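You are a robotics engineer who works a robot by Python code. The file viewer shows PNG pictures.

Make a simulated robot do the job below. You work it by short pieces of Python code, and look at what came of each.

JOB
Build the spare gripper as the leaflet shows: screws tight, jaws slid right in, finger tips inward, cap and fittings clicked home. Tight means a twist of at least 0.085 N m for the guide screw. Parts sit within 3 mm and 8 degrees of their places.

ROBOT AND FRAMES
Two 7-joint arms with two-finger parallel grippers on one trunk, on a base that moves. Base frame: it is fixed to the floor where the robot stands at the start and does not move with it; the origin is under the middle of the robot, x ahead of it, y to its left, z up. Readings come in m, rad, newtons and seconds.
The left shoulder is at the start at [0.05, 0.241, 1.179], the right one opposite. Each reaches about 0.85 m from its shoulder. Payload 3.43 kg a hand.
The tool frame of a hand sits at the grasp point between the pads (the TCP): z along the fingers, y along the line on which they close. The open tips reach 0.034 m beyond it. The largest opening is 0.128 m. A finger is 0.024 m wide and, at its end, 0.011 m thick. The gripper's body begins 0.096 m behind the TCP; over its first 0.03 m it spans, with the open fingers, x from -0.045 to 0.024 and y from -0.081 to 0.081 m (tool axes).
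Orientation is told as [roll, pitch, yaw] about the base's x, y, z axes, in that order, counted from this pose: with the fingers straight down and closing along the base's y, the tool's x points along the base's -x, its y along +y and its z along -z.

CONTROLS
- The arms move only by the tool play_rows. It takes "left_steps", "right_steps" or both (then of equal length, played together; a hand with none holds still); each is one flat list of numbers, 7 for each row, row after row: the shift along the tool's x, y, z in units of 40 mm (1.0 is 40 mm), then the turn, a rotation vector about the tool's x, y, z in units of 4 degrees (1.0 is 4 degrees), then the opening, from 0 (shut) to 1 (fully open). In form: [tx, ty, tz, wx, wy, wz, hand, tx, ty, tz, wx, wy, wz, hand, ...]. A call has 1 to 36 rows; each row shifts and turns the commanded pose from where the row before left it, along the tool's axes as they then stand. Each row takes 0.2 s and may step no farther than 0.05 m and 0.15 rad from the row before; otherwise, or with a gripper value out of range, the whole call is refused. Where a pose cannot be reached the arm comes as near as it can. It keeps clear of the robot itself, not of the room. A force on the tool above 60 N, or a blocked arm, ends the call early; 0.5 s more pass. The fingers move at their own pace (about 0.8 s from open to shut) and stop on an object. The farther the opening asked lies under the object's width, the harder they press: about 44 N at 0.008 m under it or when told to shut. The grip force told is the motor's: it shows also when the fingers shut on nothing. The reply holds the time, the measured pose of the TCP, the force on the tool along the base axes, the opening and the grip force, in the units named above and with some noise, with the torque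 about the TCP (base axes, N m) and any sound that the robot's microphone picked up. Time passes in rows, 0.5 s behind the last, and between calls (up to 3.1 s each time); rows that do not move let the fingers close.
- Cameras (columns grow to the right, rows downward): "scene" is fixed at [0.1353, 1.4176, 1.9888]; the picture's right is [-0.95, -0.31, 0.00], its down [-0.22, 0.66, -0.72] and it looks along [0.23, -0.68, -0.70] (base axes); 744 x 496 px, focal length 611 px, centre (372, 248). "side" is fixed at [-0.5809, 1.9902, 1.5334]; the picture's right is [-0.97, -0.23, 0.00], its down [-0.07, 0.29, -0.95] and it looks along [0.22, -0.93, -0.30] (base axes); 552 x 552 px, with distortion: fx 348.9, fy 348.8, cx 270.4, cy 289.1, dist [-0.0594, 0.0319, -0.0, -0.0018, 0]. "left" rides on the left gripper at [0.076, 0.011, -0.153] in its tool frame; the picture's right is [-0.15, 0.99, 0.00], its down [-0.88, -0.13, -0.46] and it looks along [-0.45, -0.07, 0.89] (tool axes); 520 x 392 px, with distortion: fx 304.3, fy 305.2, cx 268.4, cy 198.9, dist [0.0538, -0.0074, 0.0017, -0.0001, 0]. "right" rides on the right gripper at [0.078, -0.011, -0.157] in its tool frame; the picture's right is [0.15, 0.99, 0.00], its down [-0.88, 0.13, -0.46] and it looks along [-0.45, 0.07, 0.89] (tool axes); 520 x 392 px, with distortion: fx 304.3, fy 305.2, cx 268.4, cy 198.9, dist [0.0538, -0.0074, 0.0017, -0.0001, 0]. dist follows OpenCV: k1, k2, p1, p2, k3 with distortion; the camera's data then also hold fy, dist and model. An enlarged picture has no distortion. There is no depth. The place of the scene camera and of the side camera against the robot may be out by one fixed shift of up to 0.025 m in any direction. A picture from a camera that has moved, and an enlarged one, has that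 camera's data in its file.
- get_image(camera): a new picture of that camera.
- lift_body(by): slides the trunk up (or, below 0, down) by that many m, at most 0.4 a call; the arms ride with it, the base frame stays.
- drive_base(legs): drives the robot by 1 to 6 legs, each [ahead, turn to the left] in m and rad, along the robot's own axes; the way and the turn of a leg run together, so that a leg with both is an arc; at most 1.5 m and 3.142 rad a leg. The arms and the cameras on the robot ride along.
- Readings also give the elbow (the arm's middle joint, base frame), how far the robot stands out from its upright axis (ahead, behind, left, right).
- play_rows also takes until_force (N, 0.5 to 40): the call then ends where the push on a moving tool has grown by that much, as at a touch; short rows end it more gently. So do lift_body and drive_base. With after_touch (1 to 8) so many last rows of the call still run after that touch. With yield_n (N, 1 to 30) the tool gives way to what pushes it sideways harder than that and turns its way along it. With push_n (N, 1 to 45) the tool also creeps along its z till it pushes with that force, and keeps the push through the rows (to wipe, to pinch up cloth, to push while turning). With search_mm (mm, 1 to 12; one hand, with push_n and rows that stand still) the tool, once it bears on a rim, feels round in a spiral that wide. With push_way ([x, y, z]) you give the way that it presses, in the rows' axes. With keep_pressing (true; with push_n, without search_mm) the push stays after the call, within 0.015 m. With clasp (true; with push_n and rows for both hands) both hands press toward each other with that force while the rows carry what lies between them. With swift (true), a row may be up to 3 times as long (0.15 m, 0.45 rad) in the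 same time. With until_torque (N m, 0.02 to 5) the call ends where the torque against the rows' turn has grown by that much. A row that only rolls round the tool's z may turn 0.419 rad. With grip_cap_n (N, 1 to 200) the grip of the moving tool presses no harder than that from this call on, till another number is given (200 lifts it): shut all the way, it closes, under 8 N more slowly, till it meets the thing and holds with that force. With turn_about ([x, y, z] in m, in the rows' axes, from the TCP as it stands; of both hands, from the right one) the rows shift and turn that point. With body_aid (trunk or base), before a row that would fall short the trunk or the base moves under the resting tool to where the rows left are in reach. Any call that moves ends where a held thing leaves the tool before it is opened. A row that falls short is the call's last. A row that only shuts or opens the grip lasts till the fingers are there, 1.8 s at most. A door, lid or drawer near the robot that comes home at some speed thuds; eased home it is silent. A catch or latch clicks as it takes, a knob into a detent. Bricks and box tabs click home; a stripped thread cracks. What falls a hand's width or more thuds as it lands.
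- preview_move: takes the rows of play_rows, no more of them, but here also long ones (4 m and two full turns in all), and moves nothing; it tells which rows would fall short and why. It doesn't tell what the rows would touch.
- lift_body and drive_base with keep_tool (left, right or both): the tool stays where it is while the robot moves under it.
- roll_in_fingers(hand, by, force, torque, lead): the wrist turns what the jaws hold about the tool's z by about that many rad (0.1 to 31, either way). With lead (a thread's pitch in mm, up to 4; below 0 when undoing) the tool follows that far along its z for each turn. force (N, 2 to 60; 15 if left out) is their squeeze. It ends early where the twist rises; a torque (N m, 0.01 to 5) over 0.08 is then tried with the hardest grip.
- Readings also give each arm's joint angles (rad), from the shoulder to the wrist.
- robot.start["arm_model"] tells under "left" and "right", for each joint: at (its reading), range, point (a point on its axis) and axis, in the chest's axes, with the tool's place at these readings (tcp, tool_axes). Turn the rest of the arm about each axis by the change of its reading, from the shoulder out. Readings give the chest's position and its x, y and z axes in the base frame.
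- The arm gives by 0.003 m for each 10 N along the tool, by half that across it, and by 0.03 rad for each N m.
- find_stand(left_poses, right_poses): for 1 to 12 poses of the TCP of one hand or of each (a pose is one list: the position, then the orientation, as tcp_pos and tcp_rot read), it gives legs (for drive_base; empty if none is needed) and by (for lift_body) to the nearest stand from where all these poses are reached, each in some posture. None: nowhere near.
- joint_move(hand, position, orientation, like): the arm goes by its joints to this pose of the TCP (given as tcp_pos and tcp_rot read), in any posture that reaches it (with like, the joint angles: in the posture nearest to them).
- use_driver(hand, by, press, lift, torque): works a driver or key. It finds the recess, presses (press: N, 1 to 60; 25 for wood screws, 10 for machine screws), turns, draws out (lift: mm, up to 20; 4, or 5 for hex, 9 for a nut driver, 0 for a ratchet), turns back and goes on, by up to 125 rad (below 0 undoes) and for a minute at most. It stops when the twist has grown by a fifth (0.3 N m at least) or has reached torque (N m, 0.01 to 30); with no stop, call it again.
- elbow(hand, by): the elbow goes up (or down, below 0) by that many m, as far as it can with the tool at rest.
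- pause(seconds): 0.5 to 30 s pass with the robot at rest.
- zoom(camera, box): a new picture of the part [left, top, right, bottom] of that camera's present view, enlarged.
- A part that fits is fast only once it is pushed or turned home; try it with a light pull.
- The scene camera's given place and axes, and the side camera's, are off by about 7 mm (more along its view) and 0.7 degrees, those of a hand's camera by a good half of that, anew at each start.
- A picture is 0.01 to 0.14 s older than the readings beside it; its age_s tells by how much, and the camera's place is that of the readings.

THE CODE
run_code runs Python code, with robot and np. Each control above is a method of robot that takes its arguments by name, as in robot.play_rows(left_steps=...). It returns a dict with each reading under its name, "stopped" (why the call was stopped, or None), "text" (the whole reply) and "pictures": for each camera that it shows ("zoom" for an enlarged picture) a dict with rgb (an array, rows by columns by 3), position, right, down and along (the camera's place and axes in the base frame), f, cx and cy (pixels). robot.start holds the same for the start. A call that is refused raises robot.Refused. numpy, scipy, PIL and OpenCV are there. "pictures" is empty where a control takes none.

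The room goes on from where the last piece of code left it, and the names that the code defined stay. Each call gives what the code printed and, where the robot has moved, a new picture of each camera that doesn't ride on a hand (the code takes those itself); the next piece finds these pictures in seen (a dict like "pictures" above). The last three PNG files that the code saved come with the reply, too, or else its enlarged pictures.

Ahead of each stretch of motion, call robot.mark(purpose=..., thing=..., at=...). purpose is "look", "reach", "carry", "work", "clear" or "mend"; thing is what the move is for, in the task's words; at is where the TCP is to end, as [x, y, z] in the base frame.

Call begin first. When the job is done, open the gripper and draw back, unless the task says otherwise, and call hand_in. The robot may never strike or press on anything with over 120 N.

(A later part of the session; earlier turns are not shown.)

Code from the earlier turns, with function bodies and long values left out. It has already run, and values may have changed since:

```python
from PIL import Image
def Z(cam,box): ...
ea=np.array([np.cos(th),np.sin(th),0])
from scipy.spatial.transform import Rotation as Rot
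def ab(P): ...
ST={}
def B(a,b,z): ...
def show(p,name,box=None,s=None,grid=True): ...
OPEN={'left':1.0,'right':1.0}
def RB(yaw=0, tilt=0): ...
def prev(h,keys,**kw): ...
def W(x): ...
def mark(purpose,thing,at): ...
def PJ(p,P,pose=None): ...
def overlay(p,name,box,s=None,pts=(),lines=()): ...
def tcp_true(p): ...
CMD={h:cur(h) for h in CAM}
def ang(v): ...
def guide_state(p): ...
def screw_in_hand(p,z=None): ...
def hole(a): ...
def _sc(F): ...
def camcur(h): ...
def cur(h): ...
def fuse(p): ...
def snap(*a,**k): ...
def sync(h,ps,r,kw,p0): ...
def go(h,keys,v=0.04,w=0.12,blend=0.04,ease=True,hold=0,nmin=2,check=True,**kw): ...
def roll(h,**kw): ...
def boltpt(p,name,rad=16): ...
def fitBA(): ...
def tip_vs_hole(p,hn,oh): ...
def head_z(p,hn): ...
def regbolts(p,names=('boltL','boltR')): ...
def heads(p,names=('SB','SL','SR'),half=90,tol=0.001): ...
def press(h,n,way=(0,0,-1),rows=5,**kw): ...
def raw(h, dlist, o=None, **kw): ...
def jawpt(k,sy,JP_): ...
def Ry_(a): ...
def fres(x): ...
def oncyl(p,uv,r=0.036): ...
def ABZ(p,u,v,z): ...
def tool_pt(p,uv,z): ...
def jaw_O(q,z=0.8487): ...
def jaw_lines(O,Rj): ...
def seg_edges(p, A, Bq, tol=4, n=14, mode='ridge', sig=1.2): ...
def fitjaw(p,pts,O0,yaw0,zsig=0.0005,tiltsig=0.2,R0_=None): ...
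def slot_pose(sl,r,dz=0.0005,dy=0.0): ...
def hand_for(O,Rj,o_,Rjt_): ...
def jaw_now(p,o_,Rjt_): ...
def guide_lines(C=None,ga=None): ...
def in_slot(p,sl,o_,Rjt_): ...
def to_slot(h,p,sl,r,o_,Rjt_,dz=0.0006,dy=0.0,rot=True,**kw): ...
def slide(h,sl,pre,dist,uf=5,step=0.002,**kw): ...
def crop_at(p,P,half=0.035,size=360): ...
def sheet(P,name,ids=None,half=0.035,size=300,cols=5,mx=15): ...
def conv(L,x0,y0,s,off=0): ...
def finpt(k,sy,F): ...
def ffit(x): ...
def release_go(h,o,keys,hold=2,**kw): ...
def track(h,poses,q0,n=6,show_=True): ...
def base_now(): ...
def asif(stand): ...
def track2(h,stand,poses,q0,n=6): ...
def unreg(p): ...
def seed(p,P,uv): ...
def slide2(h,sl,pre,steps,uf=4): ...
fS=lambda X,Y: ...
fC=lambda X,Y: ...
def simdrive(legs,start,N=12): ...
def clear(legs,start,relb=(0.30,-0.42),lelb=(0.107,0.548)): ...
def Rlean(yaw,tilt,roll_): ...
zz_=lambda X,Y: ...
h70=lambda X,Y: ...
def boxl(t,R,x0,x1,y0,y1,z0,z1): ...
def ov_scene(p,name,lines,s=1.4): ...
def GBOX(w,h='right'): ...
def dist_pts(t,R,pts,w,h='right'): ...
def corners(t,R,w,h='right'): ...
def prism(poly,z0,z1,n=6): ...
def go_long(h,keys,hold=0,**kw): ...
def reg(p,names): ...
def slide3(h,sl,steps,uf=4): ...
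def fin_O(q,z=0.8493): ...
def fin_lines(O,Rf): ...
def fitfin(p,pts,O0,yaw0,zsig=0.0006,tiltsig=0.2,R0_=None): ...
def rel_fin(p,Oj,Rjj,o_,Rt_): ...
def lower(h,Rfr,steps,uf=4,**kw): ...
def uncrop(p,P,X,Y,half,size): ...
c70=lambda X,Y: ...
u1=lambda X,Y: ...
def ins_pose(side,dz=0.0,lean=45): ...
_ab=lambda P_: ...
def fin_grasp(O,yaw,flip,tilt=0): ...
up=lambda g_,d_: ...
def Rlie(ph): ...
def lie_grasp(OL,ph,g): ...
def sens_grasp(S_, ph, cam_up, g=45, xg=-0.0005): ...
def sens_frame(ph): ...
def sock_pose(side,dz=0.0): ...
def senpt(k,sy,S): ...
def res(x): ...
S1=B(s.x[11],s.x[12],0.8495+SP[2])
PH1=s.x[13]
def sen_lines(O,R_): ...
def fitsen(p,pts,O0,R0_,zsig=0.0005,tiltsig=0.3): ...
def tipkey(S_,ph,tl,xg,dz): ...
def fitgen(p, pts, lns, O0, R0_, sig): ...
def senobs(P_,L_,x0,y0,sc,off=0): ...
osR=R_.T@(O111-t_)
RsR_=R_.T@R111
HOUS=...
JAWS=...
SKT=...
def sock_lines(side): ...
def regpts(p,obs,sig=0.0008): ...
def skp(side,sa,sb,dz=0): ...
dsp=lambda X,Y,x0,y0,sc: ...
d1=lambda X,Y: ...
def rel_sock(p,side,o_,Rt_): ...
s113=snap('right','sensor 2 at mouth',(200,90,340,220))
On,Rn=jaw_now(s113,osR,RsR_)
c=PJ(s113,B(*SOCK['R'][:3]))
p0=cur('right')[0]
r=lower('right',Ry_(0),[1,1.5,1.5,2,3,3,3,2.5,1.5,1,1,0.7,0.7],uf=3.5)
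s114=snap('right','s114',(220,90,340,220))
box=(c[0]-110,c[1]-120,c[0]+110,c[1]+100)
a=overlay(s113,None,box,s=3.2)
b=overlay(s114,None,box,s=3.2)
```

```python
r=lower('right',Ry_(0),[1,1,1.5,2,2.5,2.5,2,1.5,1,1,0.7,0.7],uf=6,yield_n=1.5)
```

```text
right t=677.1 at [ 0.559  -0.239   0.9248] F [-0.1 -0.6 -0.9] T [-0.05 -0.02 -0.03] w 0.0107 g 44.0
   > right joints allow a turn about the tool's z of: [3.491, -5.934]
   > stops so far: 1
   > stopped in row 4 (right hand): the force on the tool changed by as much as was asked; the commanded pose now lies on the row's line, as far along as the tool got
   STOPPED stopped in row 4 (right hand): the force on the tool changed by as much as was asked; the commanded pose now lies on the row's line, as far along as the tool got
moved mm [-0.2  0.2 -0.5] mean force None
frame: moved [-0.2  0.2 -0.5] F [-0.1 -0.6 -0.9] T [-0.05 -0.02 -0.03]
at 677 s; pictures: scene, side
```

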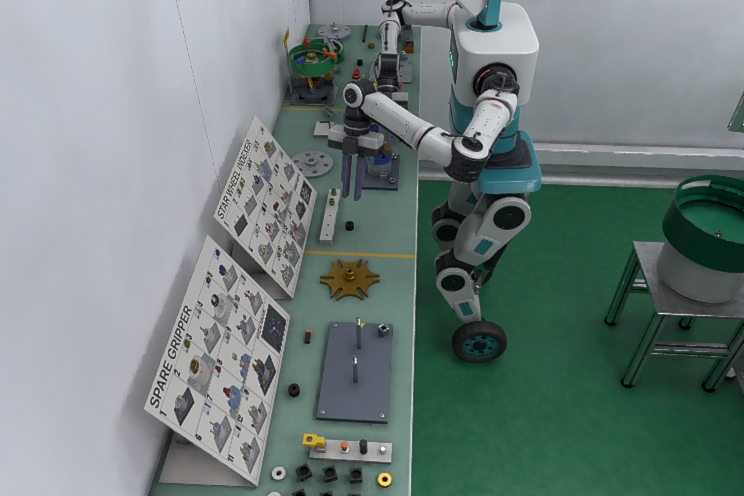

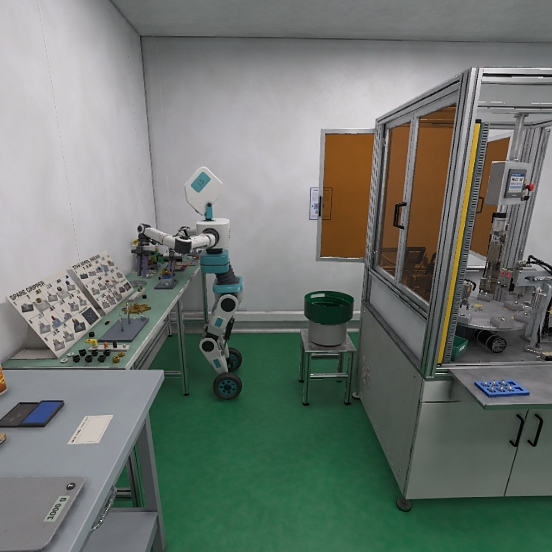

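```python
s115=snap('right','s115',(190,90,350,260))
box=(c[0]-330,c[1]-160,c[0]+250,c[1]+480)
b=overlay(s115,'o.png',box,s=1.7)
t,Rt=tcp_true(s115)
print(dist_pts(t,Rt,HOUS,0.012,'right'),dist_pts(t,Rt,JAWS,0.012,'right'),dist_pts(t,Rt,SKT['R'],0.012,'right'))
rel_sock(s115,'R',osR,RsR_)
print(r['text'])
H_=np.array([ab(p) for p in HOUS]);rr=np.hypot(H_[:,0]-0.5734,H_[:,1]+0.1678)
for z in np.unique(H_[:,2].round(4)): print(z, rr[np.abs(H_[:,2]-z)<1e-4].max().round(4),end=' | ')
print(GBOX(0.012,'right'))
```

```text
snap 115 right s115 10.2s
(np.float64(2.3), 'f2') (np.float64(7.8), 'f2') (np.float64(14.0), 'f1')
sensor foot rel. socket top mm [-0.14  0.61 -1.62] rot [ 0.13 -0.23  0.27]
time_s: 677.1
left_tcp_pos: [0.5724, 0.2796, 1.0293]
left_tcp_rot: [0.002, -0.26, 1.512]
left_wrist_force: [0.0, 0.4, -0.1]
left_ft_torque: [0.0, 0.01, 0.0]
left_gripper_width: 0.0207
left_finger_force: 0.1
left_joint angles: [1.653, 1.26, -1.407, 1.93, -1.717, 1.862, -1.318]
left_elbow: [0.2909, 0.3119, 1.1911]
right_tcp_pos: [0.6013, -0.0922, 0.9253]
right_tcp_rot: [-0.006, -0.793, 1.826]
right_wrist_force: [0.1, -0.6, -0.9]
right_ft_torque: [-0.04, -0.03, -0.03]
right_gripper_width: 0.0107
right_finger_force: 44.0
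right_joint angles: [1.379, 0.648, -1.688, 2.175, 1.271, -0.677, 0.051]
right_elbow: [0.7059, -0.5474, 1.128]
right joints allow a turn about the tool's z of: [3.491, -5.934]
trunk travel left (down, up): [-0.35, 0.051]
robot x, y, heading: [0.2923, -0.2451, 0.307]
stands out: [0.484, 0.28, 0.594, 0.473]
chest position: [0.2945, -0.2444, 1.1783]
chest axes: [[0.9536, 0.301, 0.0001], [-0.301, 0.9536, 0.0001], [0.0, -0.0001, 1.0]]
stops so far: 1
stopped in row 4 (right hand): the force on the tool changed by as much as was asked; the commanded pose now lies on the row's line, as far along as the tool got
0.86 0.0361 | 0.8634 0.0361 | 0.8669 0.0361 | 0.8703 0.0361 | 0.8738 0.0361 | 0.8772 0.0361 | 0.8807 0.0361 | 0.8841 0.0361 | 0.8875 0.0361 | 0.891 0.0361 | 0.8944 0.0361 | 0.8979 0.0361 | 0.9013 0.0361 | 0.9047 0.0361 | 0.9082 0.0361 | 0.9116 0.0361 | 0.9151 0.0361 | 0.9185 0.0361 | 0.922 0.0361 | 0.9254 0.0361 | {'rail': (-0.024, 0.024, -0.066, 0.066, -0.16, -0.096), 'conn': (-0.047, -0.02, -0.02, 0.02, -0.165, -0.1), 'flange': (-0.04, 0.04, -0.04, 0.04, -0.28, -0.16), 'cam': (0.055, 0.1, -0.033, 0.011, -0.185, -0.135), 'f1': (-0.013, 0.013, 0.006, 0.018000000000000002, 0.008, 0.034), 'f2': (-0.013, 0.013, -0.018000000000000002, -0.006, 0.008, 0.034), 'f1u': (-0.014, 0.014, 0.006, 0.025, -0.096, 0.008), 'f2u': (-0.014, 0.014, -0.025, -0.006, -0.096, 0.008)}
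at 677 s; pictures: o.png
```

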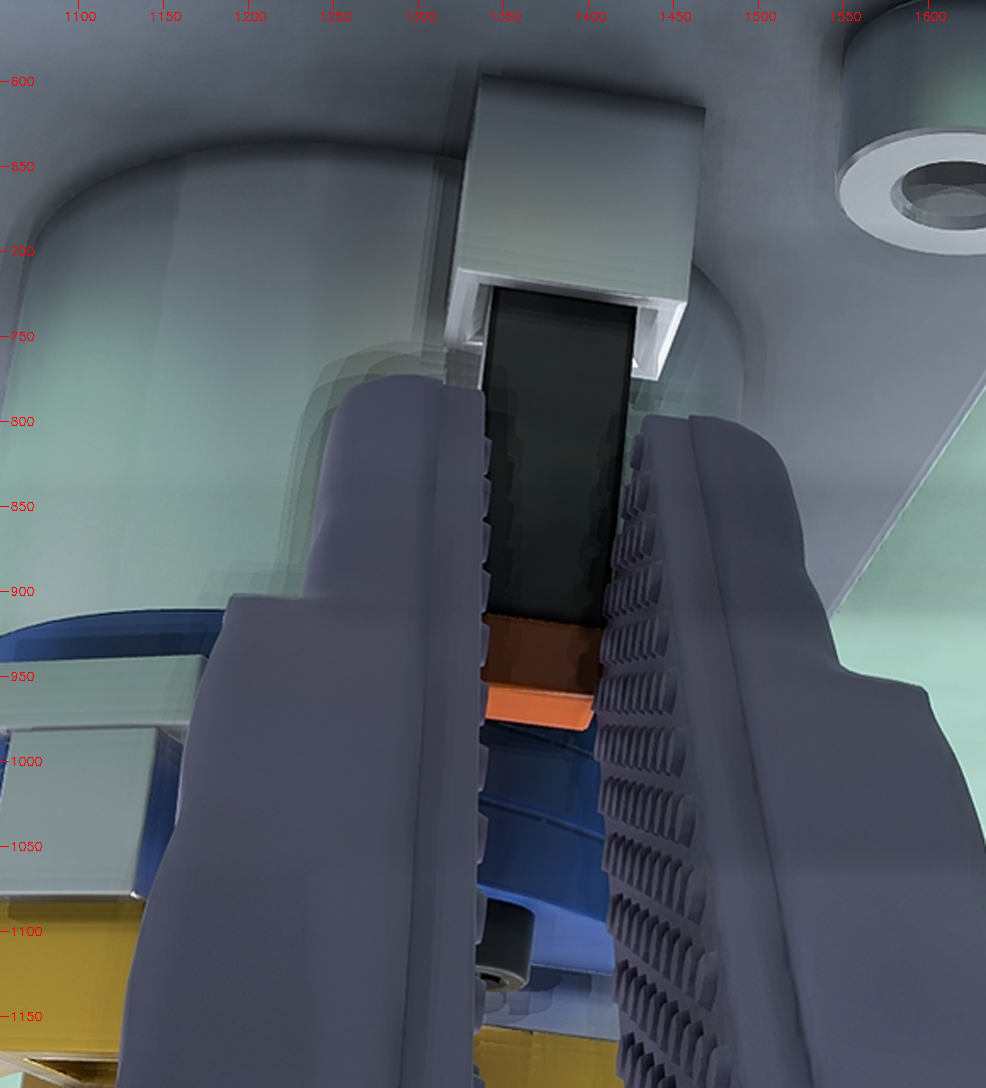

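```python
mark('work','sensor',cur('right')[0]-np.array([0,0,0.015]))
r=press('right',6,rows=6,yield_n=1.5)
print(ab(r['right_wrist_force']),ab(r['right_ft_torque']))
```

```text
right t=678.6 at [ 0.5582 -0.2391  0.9099] F [-0.5 -0.4 -0.4] T [-0.02 -0.   -0.01] w 0.0107 g 44.2
   > right joints allow a turn about the tool's z of: [3.665, -5.934]
   > stops so far: 1
moved mm [ -0.8  -0.1 -14.9] mean force [ 0.088  -0.6627  0.06  ]
[-0.5118 -0.3848 -0.4   ] [-0.0219 -0.0047 -0.01  ]
at 679 s; pictures: scene, side
```

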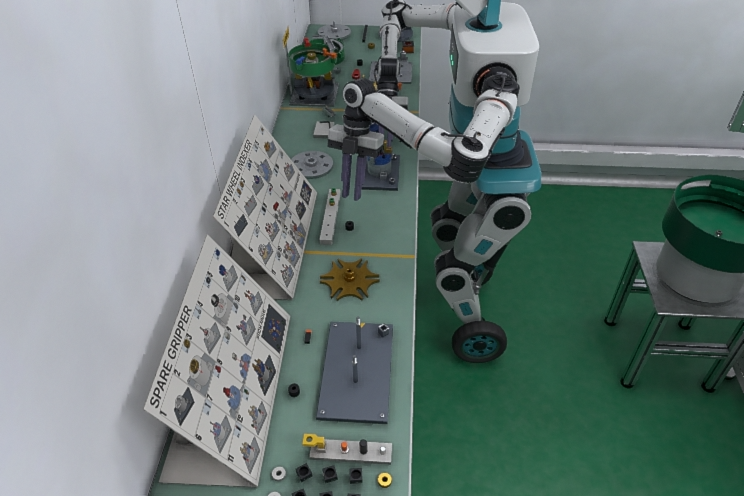

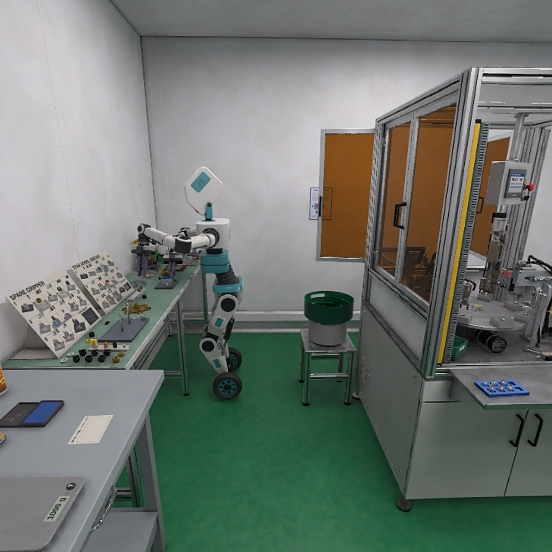

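```python
r=press('right',5,rows=4,yield_n=1.5)
print(ab(r['right_wrist_force']),ab(r['right_ft_torque']))
s116=snap('right','s116',(190,90,350,260))
box=(c[0]-330,c[1]-160,c[0]+300,c[1]+480)
b=overlay(s116,'o.png',box,s=1.7)
rel_sock(s116,'R',osR,RsR_)
```

```text
right t=679.5 at [ 0.5582 -0.2395  0.9093] F [-0.4 -1.5  5.3] T [0.05 0.04 0.  ] w 0.0107 g 43.9
   > right joints allow a turn about the tool's z of: [3.665, -5.76]
   > stops so far: 1
moved mm [ 0.  -0.4 -0.6] mean force [-0.1038 -1.4497  3.44  ]
[-0.373  -1.4529  5.3   ] [0.0512 0.0385 0.    ]
snap 116 right s116 6.3s
sensor foot rel. socket top mm [ -0.78   0.49 -16.92] rot [ 0.6  -0.42  0.23]
at 680 s; pictures: scene, side, o.png
```

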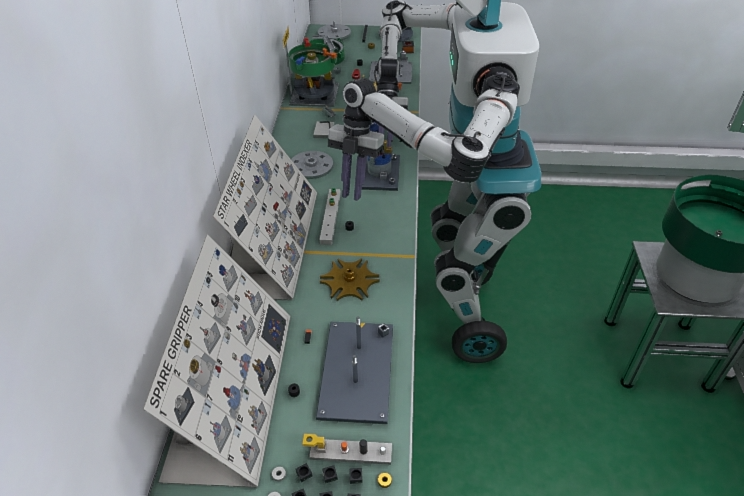

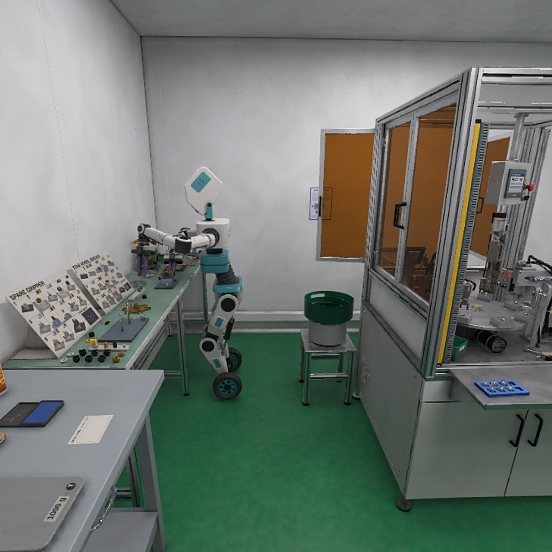

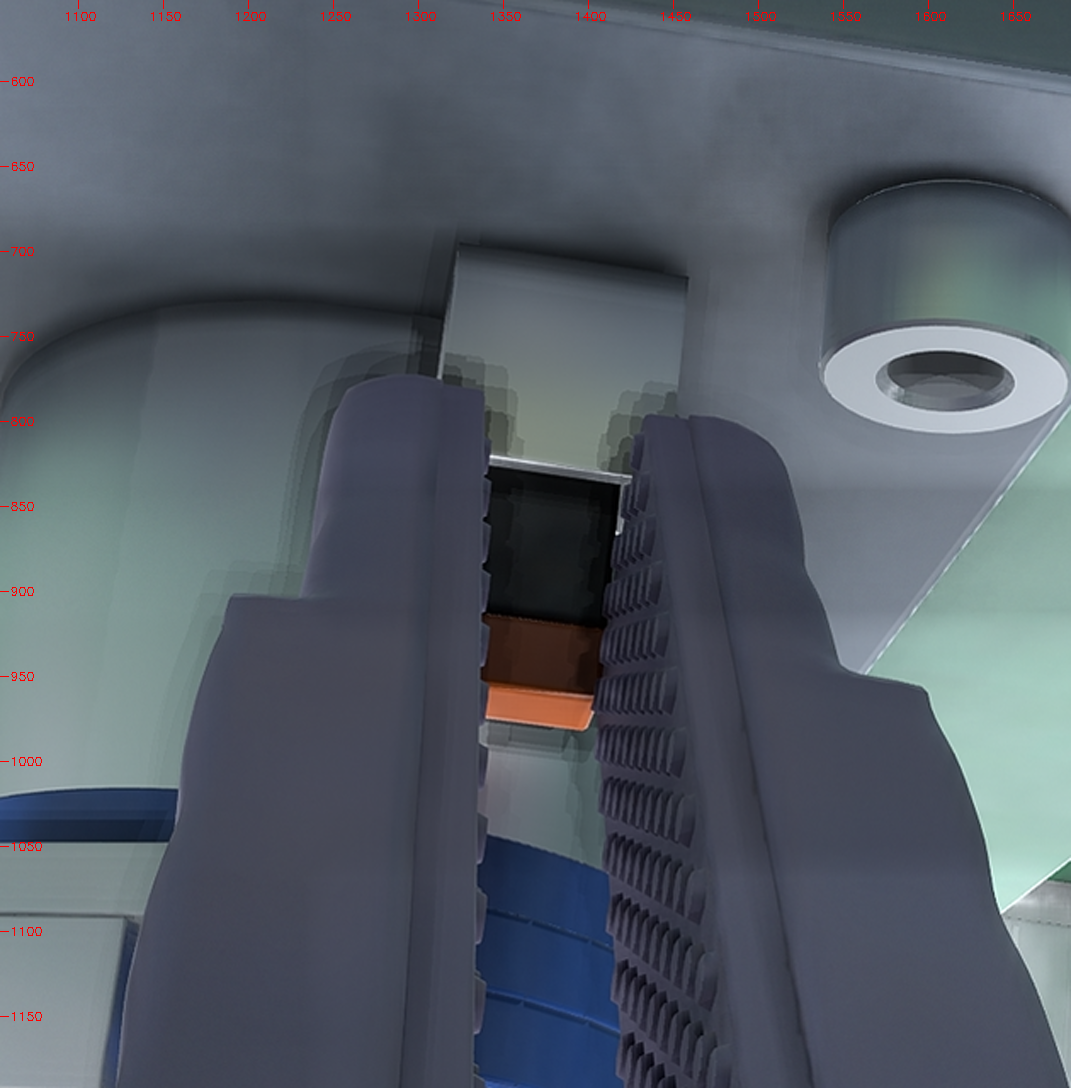

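```python
p,R=CMD['right']
print(ab(np.array(ST['right_elbow'])),ab(np.array(ST['left_elbow'])))
print(np.round(Ry_(0).T@R,3))
print(np.round(Ry_(0).T@RB(90,45),3))
print(ab(np.array(robot.start['right_tcp_pos'])),robot.start['right_tcp_rot'],robot.start['right_joint angles'])
Zs=Z('scene',[280,0,460,200]);show(Zs,'z.png')
```

```text
[ 0.5474 -0.7052  1.1154] [0.3593 0.2298 1.1911]
[[-0.001 -1.     0.   ]
 [-0.703  0.001  0.711]
 [-0.711  0.001 -0.703]]
[[-0.    -1.     0.   ]
 [-0.707  0.     0.707]
 [-0.707  0.    -0.707]]
[ 0.1631 -0.4638  1.1083] [0.001, 0.0, 0.001] [0.527, 2.082, -0.199, 2.154, 2.145, -1.625, 0.412]
at 680 s; pictures: z.png
```

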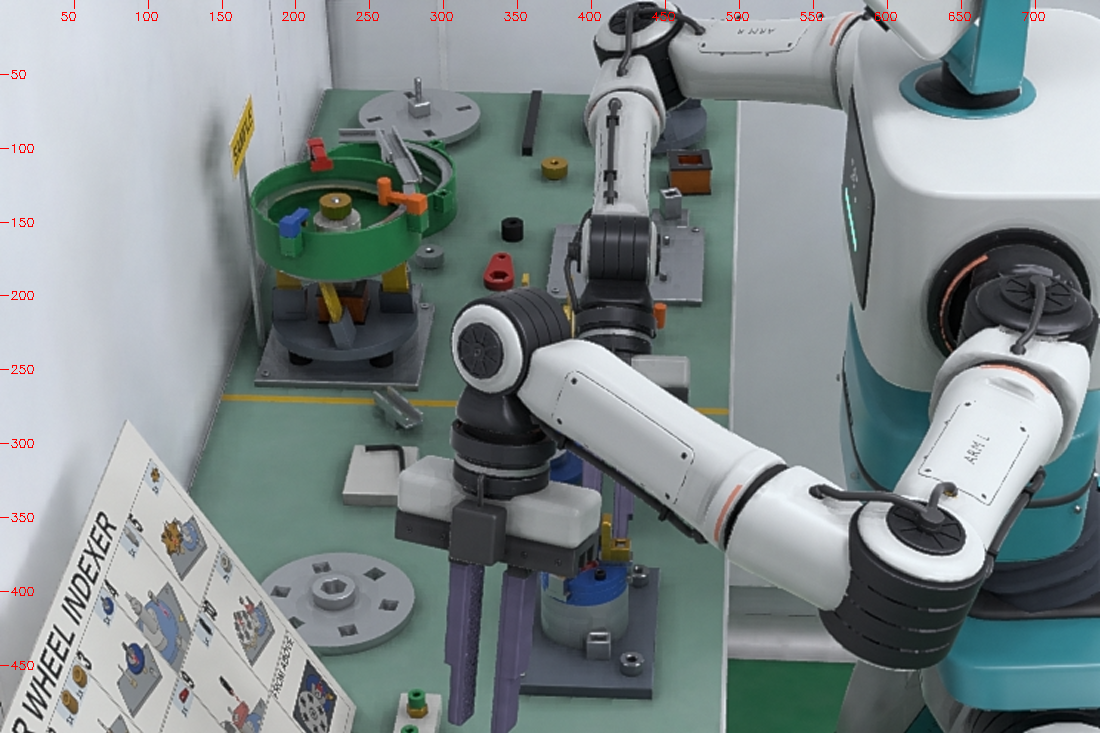

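```python
p,R=CMD['right']
k1=p-R[:,2]*0.05
for end,Re in [((0.55,-0.45,1.06),RB(70,20)),((0.56,-0.48,1.05),RB(60,15)),((0.55,-0.46,1.08),RB(90,30))]:
    print(end)
    track('right',[(k1,R),(B(*end),Re)],ST['right_joint angles'])
    prev('right',[(k1,R,W(0.016)),(B(*end),Re,1.0)])
print([j['range'] for j in robot.start['arm_model']['right']['joints']] if 'joints' in robot.start['arm_model']['right'] else robot.start['arm_model']['right'].keys())
```

```text
(0.55, -0.45, 1.06)
[ 1.42  0.78 -1.67  2.25  1.4  -0.69 -0.05] e 0.0000 elbow [ 0.5286 -0.7404  1.1424] wrist [ 0.5581 -0.4428  1.1104]
[ 1.9   1.13 -1.48  2.4   1.91 -1.38  0.15] e 0.0000 elbow [ 0.4444 -0.8114  1.229 ] wrist [ 0.5224 -0.5258  1.2818]
11 rows: every row is in reach
(0.56, -0.48, 1.05)
[ 1.42  0.78 -1.67  2.25  1.4  -0.69 -0.05] e 0.0000 elbow [ 0.5286 -0.7404  1.1424] wrist [ 0.5581 -0.4428  1.1104]
[ 1.91  1.15 -1.52  2.39  1.86 -1.46  0.27] e 0.0000 elbow [ 0.4385 -0.8151  1.2278] wrist [ 0.5294 -0.5329  1.278 ]
12 rows: every row is in reach
(0.55, -0.46, 1.08)
[ 1.42  0.78 -1.67  2.25  1.4  -0.69 -0.05] e 0.0000 elbow [ 0.5286 -0.7404  1.1424] wrist [ 0.5581 -0.4428  1.1104]
[ 1.79  1.27 -1.39  2.3   2.11 -1.34 -0.44] e 0.0000 elbow [ 0.4098 -0.8323  1.2064] wrist [ 0.55   -0.578   1.2844]
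10 rows: every row is in reach
dict_keys(['at', 'range', 'point', 'axis', 'slides', 'tcp', 'tool_axes'])
at 680 s; pictures: scene, side
```

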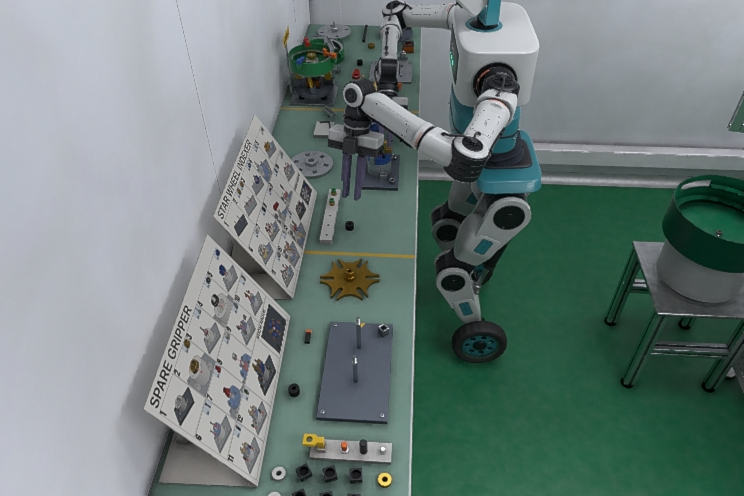

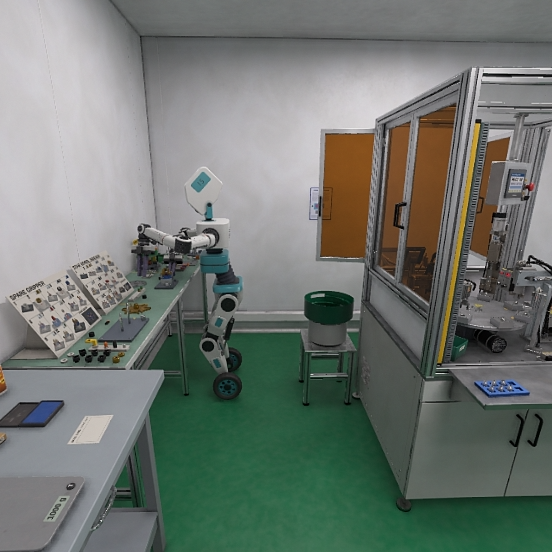

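```python
p,R=CMD['right']
end=B(0.555,-0.45,1.04)
mark('clear','sensor',end)
r=release_go('right',W(0.0175),[(p-R[:,2]*0.045,R,W(0.0175)),(end,RB(90,30),1.0)],hold=2,blend=0.02)
s117=snap('right','s117',(180,100,380,300))
c=PJ(s117,B(0.565,-0.2,0.90))
overlay(s117,'o.png',(c[0]-260,c[1]-180,c[0]+260,c[1]+280),s=2.2,lines=sen_lines(*sock_pose('R'))+sock_lines('R'))
overlay(s117,'o2.png',(c[0]-260,c[1]-180,c[0]+260,c[1]+280),s=2.2)
```

```text
right t=682.5 at [ 0.5577 -0.4495  1.0374] err mm [ 2.7  0.5 -2.6] deg [ 0.24 -0.29  0.28] F [ 0.4 -0.5 -0.2] T [-0.   -0.02  0.  ] w 0.1281 g 0.1
   > right joints allow a turn about the tool's z of: [3.491, -2.618]
   > stops so far: 1
snap 117 right s117 5.8s
at 683 s; pictures: scene, side, o.png, o2.png
```

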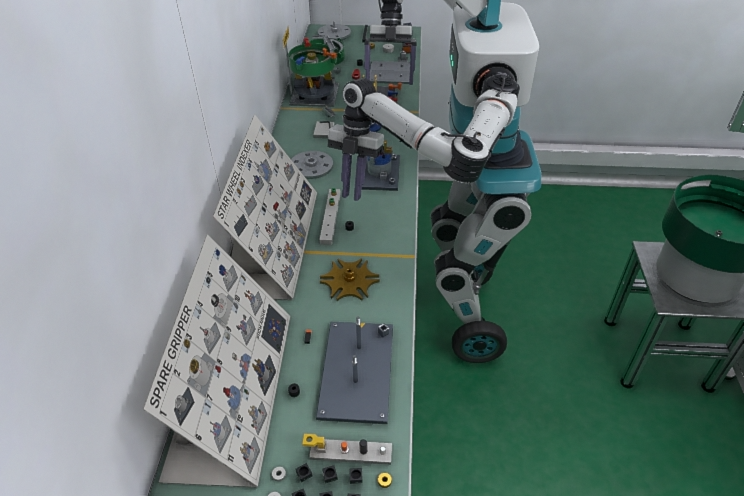

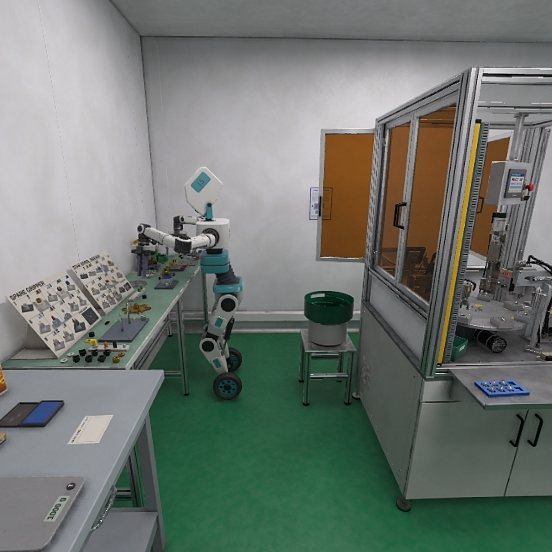

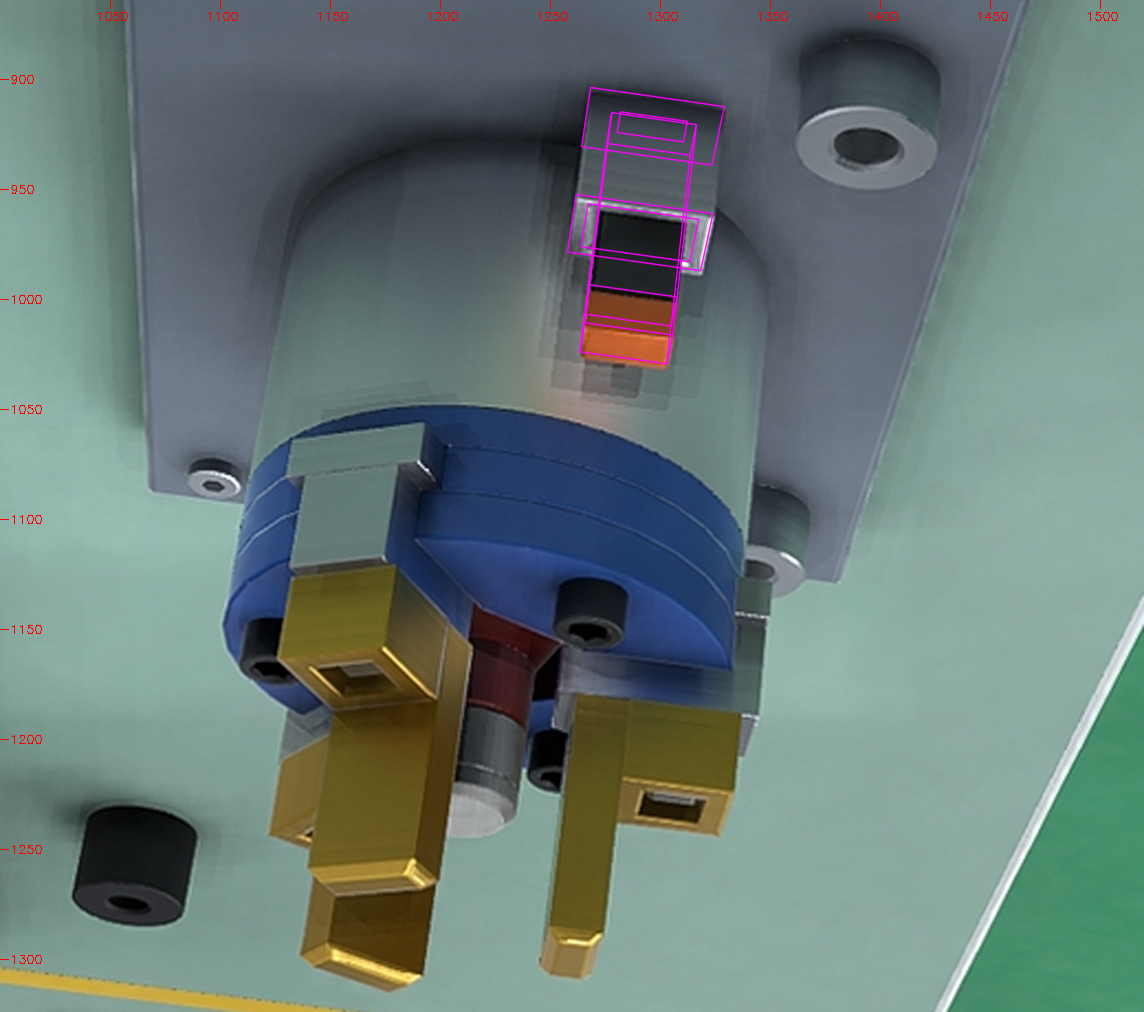

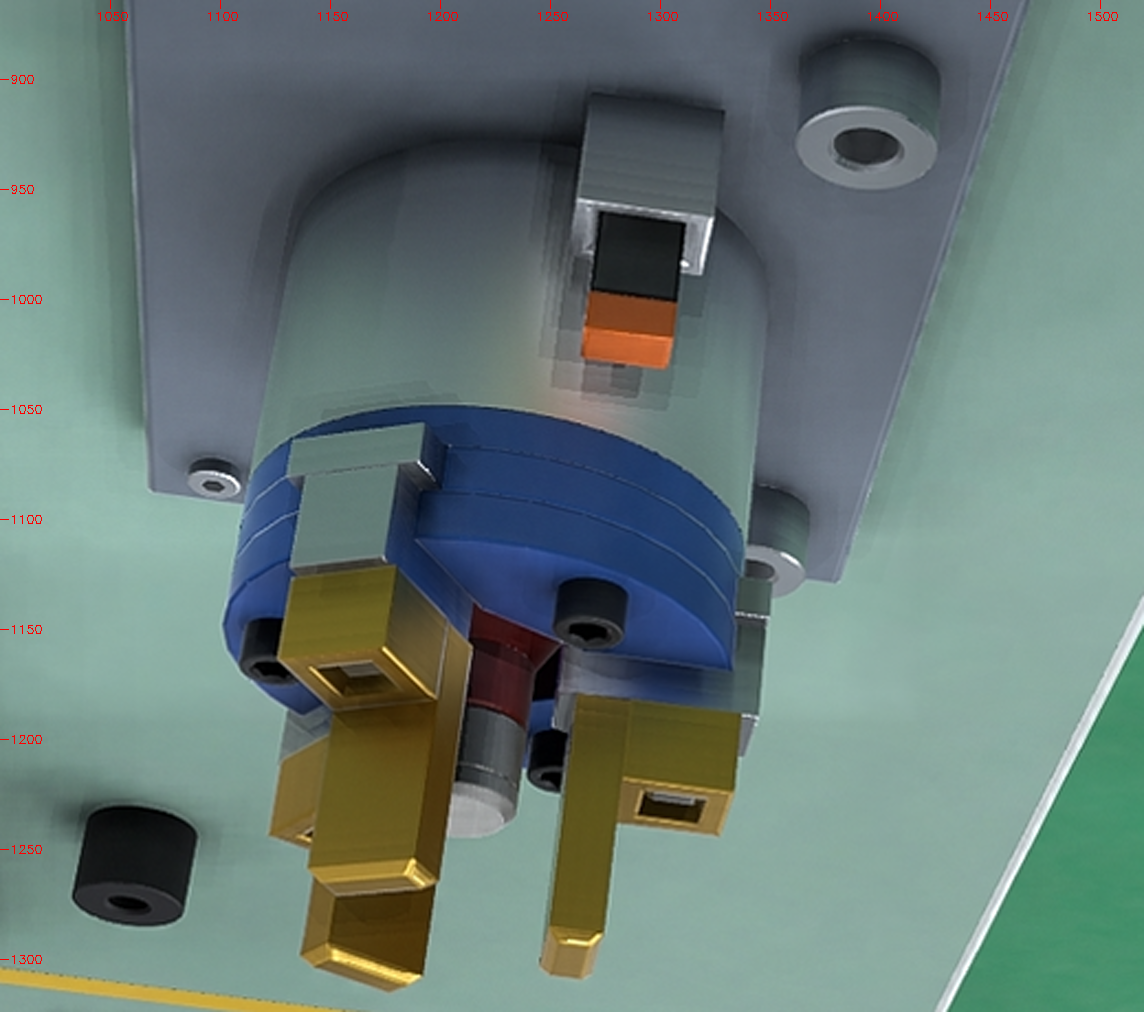

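```python
print('s2 tip in sensor frame',np.round(RsR_.T@(np.array([0,0,0.034])-osR)*1000,1))
gp,gR=sens_grasp(S1,PH1,False,xg=-0.013)
print(ab(S1),ab(gp),ab(cur('left')[0]),OPEN)
hov=gp-gR[:,2]*0.035+np.array([0,0,0.005])
q=track('left',[(B(0.66,0.28,1.0),RB(85,32)),(hov,gR),(gp,gR)],ST['left_joint angles'])
prev('left',[(B(0.66,0.28,1.0),RB(85,32),W(0.03)),(hov,gR,W(0.03))])
print('direct');q=track('left',[(hov,gR),(gp,gR)],ST['left_joint angles'])
prev('left',[(hov,gR,W(0.03))])
# hand corners at the grasp
for nm,b_ in GBOX(0.03,'left').items():
    C_=np.array([[x,y,z] for x in b_[0:2] for y in b_[2:4] for z in b_[4:6]]);Q=np.array([ab(gp+gR@c_) for c_ in C_])
    print(nm,Q.min(0).round(3),Q.max(0).round(3))
s118=snap('left','s118')
overlay(s118,'o.png',(0,0,2600,1500),s=0.5,lines=sen_lines(S1,Ry_(PH1)))
```

```text
s2 tip in sensor frame [-12.3   0.1   4.5]
[0.7028 0.4614 0.8533] [0.7031 0.4504 0.882 ] [0.6241 0.1285 1.029 ] {'left': 0.15625, 'right': 1.0}
[ 1.6   1.26 -1.53  1.63 -2.11  1.74 -1.41] e 0.0000 elbow [0.3581 0.2288 1.1815] wrist [0.6491 0.1554 1.2001]
[ 1.4   1.02 -1.65  0.94 -2.32  1.33 -1.48] e 0.0000 elbow [0.4231 0.197  1.1465] wrist [0.7094 0.2588 1.0786]
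[ 1.34  0.96 -1.65  0.75 -2.29  1.2  -1.53] e 0.0000 elbow [0.4363 0.186  1.131 ] wrist [0.7086 0.2836 1.0489]
12 rows: every row is in reach
direct
[ 1.41  1.02 -1.66  0.94 -2.31  1.33 -1.48] e 0.0000 elbow [0.4231 0.197  1.1468] wrist [0.7093 0.2588 1.0786]
[ 1.34  0.96 -1.66  0.75 -2.29  1.2  -1.53] e 0.0000 elbow [0.4364 0.186  1.1313] wrist [0.7086 0.2836 1.0489]
12 rows: every row is in reach
rail [0.639 0.318 0.933] [0.773 0.402 1.012]
conn [0.684 0.347 0.967] [0.726 0.414 1.032]
flange [0.666 0.223 0.967] [0.75  0.367 1.108]
cam [0.674 0.248 0.907] [0.721 0.316 0.974]
f1 [0.675 0.446 0.849] [0.688 0.483 0.886]
f2 [0.717 0.447 0.849] [0.73  0.484 0.886]
f1u [0.669 0.372 0.866] [0.691 0.466 0.96 ]
f2u [0.718 0.373 0.866] [0.74  0.467 0.96 ]
snap 118 left s118 25.1s
at 683 s; pictures: scene, side, o.png
```

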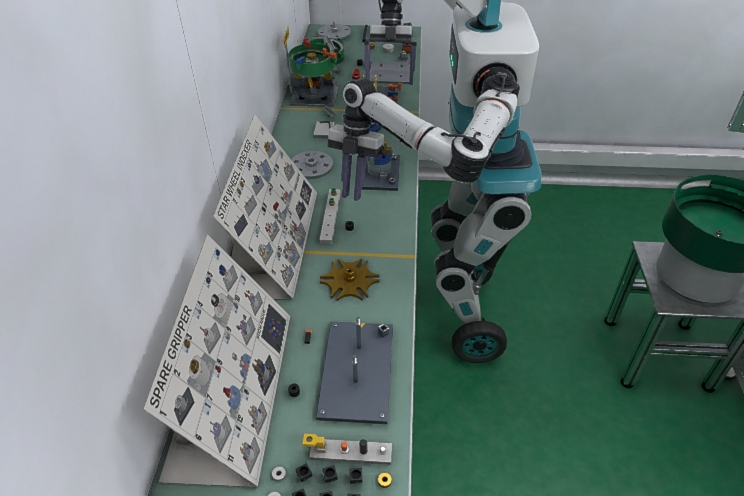

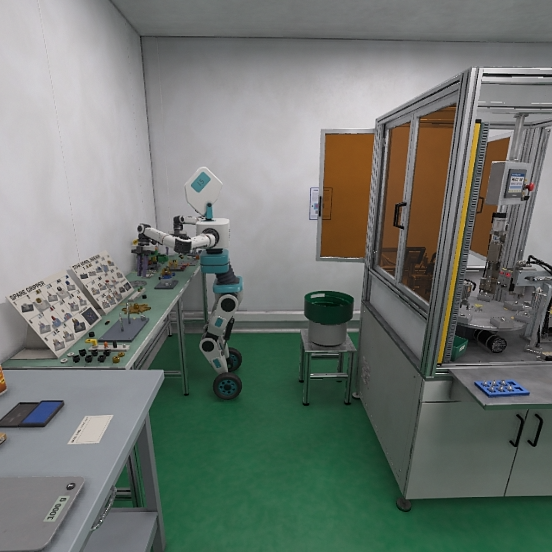

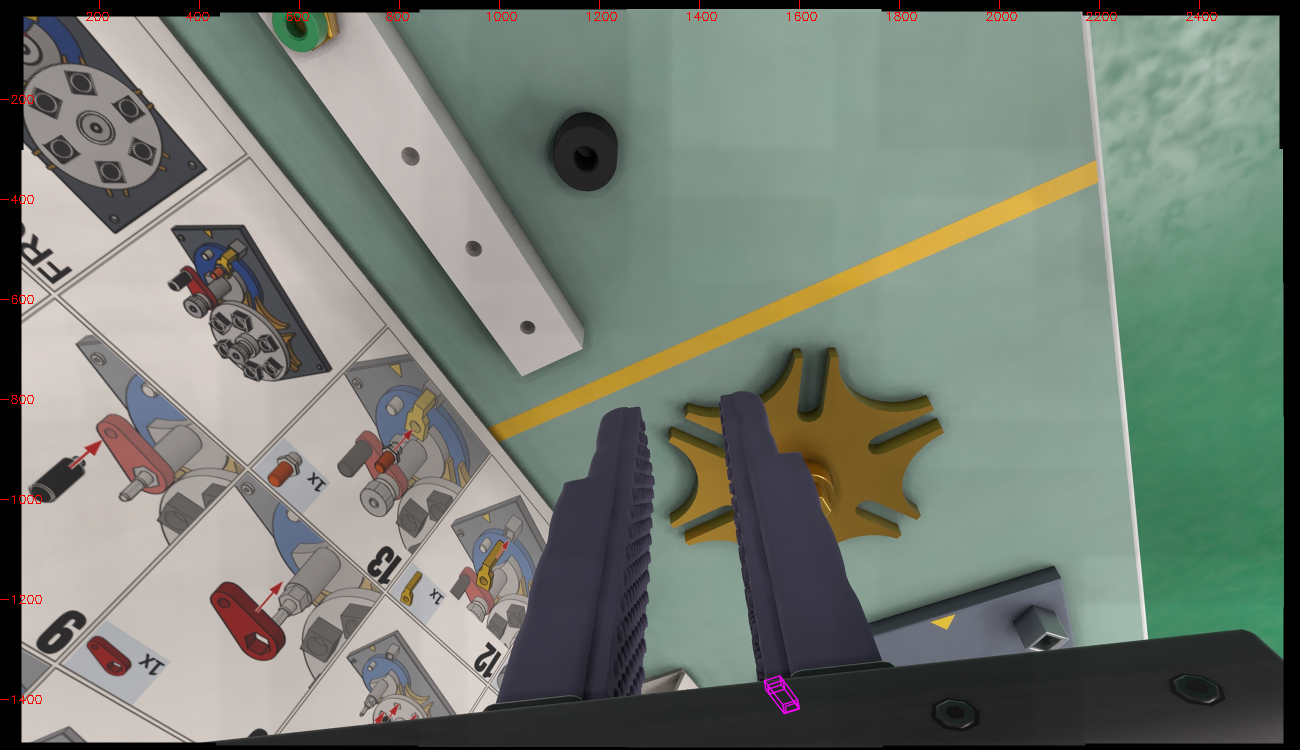

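```python
mark('reach','sensor',gp)
r=go('left',[(hov,gR,W(0.03))],hold=2)
s119=snap('left','s119',(200,110,360,260))
c=PJ(s119,S1+Ry_(PH1)@[-0.015,0,0]);print(c)
box=(c[0]-130,c[1]-110,c[0]+130,c[1]+110)
a=overlay(s119,None,box,s=2.7,lines=sen_lines(S1,Ry_(PH1)))
b=overlay(s119,None,box,s=2.7)
Image.fromarray(np.hstack([a,b])).save('o.png')
show(Z('scene',[250,220,400,400]),'z.png')
```

```text
left t=685.9 at [0.704  0.423  0.9127] err mm [ 0.1 -2.6  0.9] deg [-0.16 -0.13 -0.38] F [0.1 0.1 0.9] T [-0.03 -0.02  0.  ] w 0.0301 g 0.1
   > left joints allow a turn about the tool's z of: [1.571, -4.712]
   > stops so far: 1
snap 119 left s119 4.5s
[1367.78723  752.88698]
at 686 s; pictures: scene, side, o.png, z.png
```

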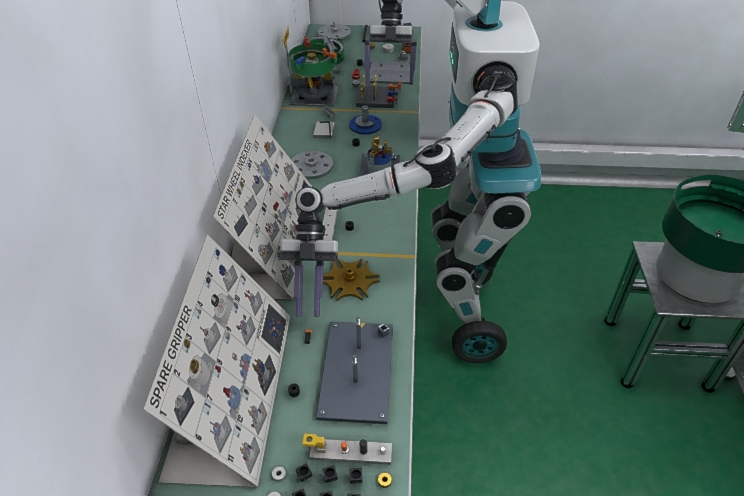

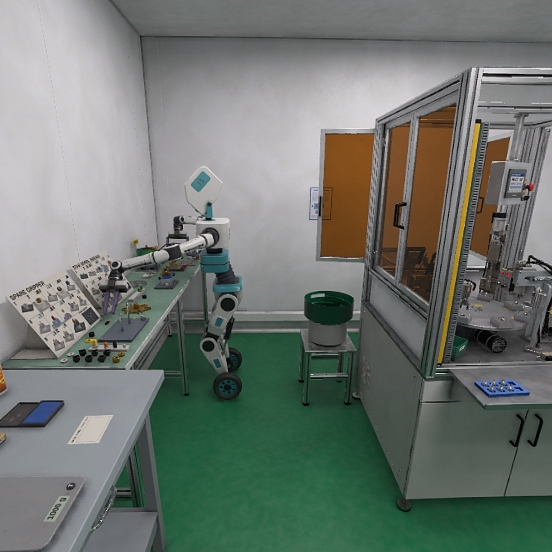

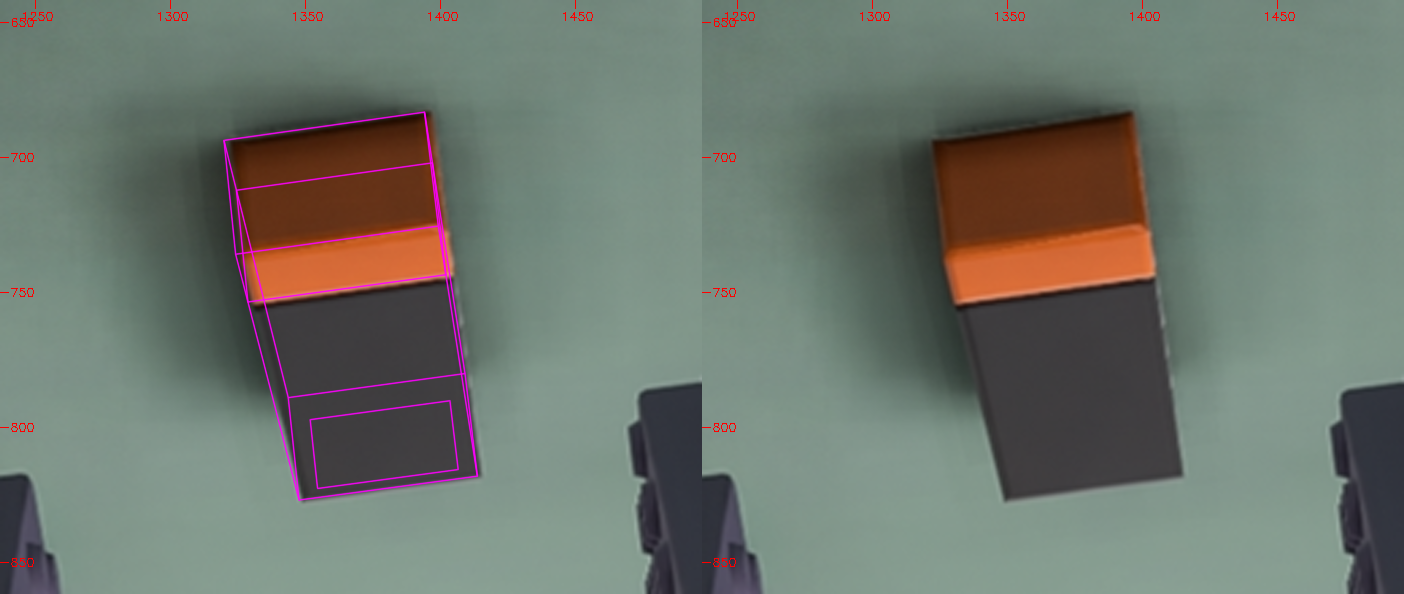

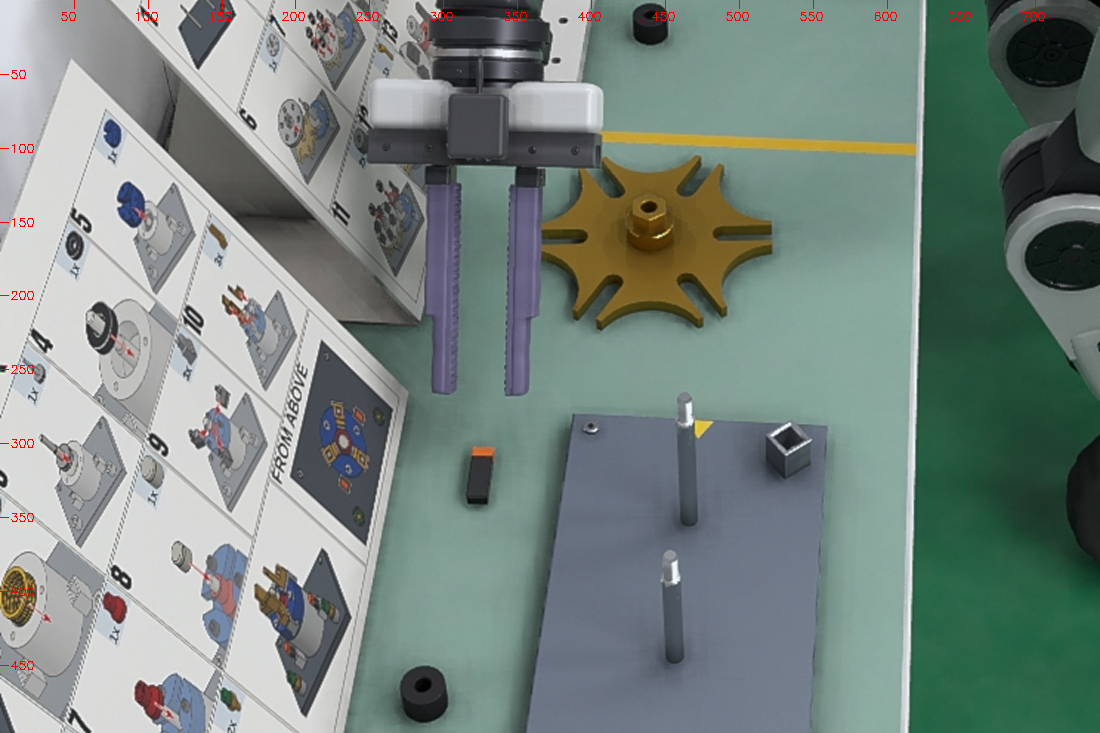

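```python
S1=S1-ea*0.0004
gp,gR=sens_grasp(S1,PH1,False,xg=-0.0125)
t,Rt=tcp_true(s119);print(np.round(ab(t-CMD['left'][0])*1000,1))
tgt=gp+np.array([0,0,0.003])
r=go('left',[(tgt-0.6*(t-CMD['left'][0]),gR,W(0.022))],hold=1)
s120=snap('left','s120',(210,120,350,240))
c=PJ(s120,S1+Ry_(PH1)@[-0.015,0,0])
box=(c[0]-150,c[1]-130,c[0]+150,c[1]+130)
a=overlay(s120,None,box,s=2.3,lines=sen_lines(S1,Ry_(PH1)))
b=overlay(s120,None,box,s=2.3)
Image.fromarray(np.hstack([a,b])).save('o.png')
t,Rt=tcp_true(s120);print('true-gp',np.round(ab(t-gp)*1000,1),np.degrees(ab(Rot.from_matrix(Rt@gR.T).as_rotvec())))
```

```text
[-0.  -2.3  0.7]
left t=687.1 at [0.7033 0.4501 0.8855] err mm [ 0.6 -1.2  0.9] deg [-0.25  0.01 -0.11] F [0.2 0.4 0.1] T [-0.    0.02  0.  ] w 0.0218 g 0.1
   > left joints allow a turn about the tool's z of: [1.396, -4.712]
   > stops so far: 1
snap 120 left s120 4.5s
true-gp [0.6 0.2 3.5] [-0.2521   0.00573 -0.10886]
at 687 s; pictures: scene, side, o.png
```

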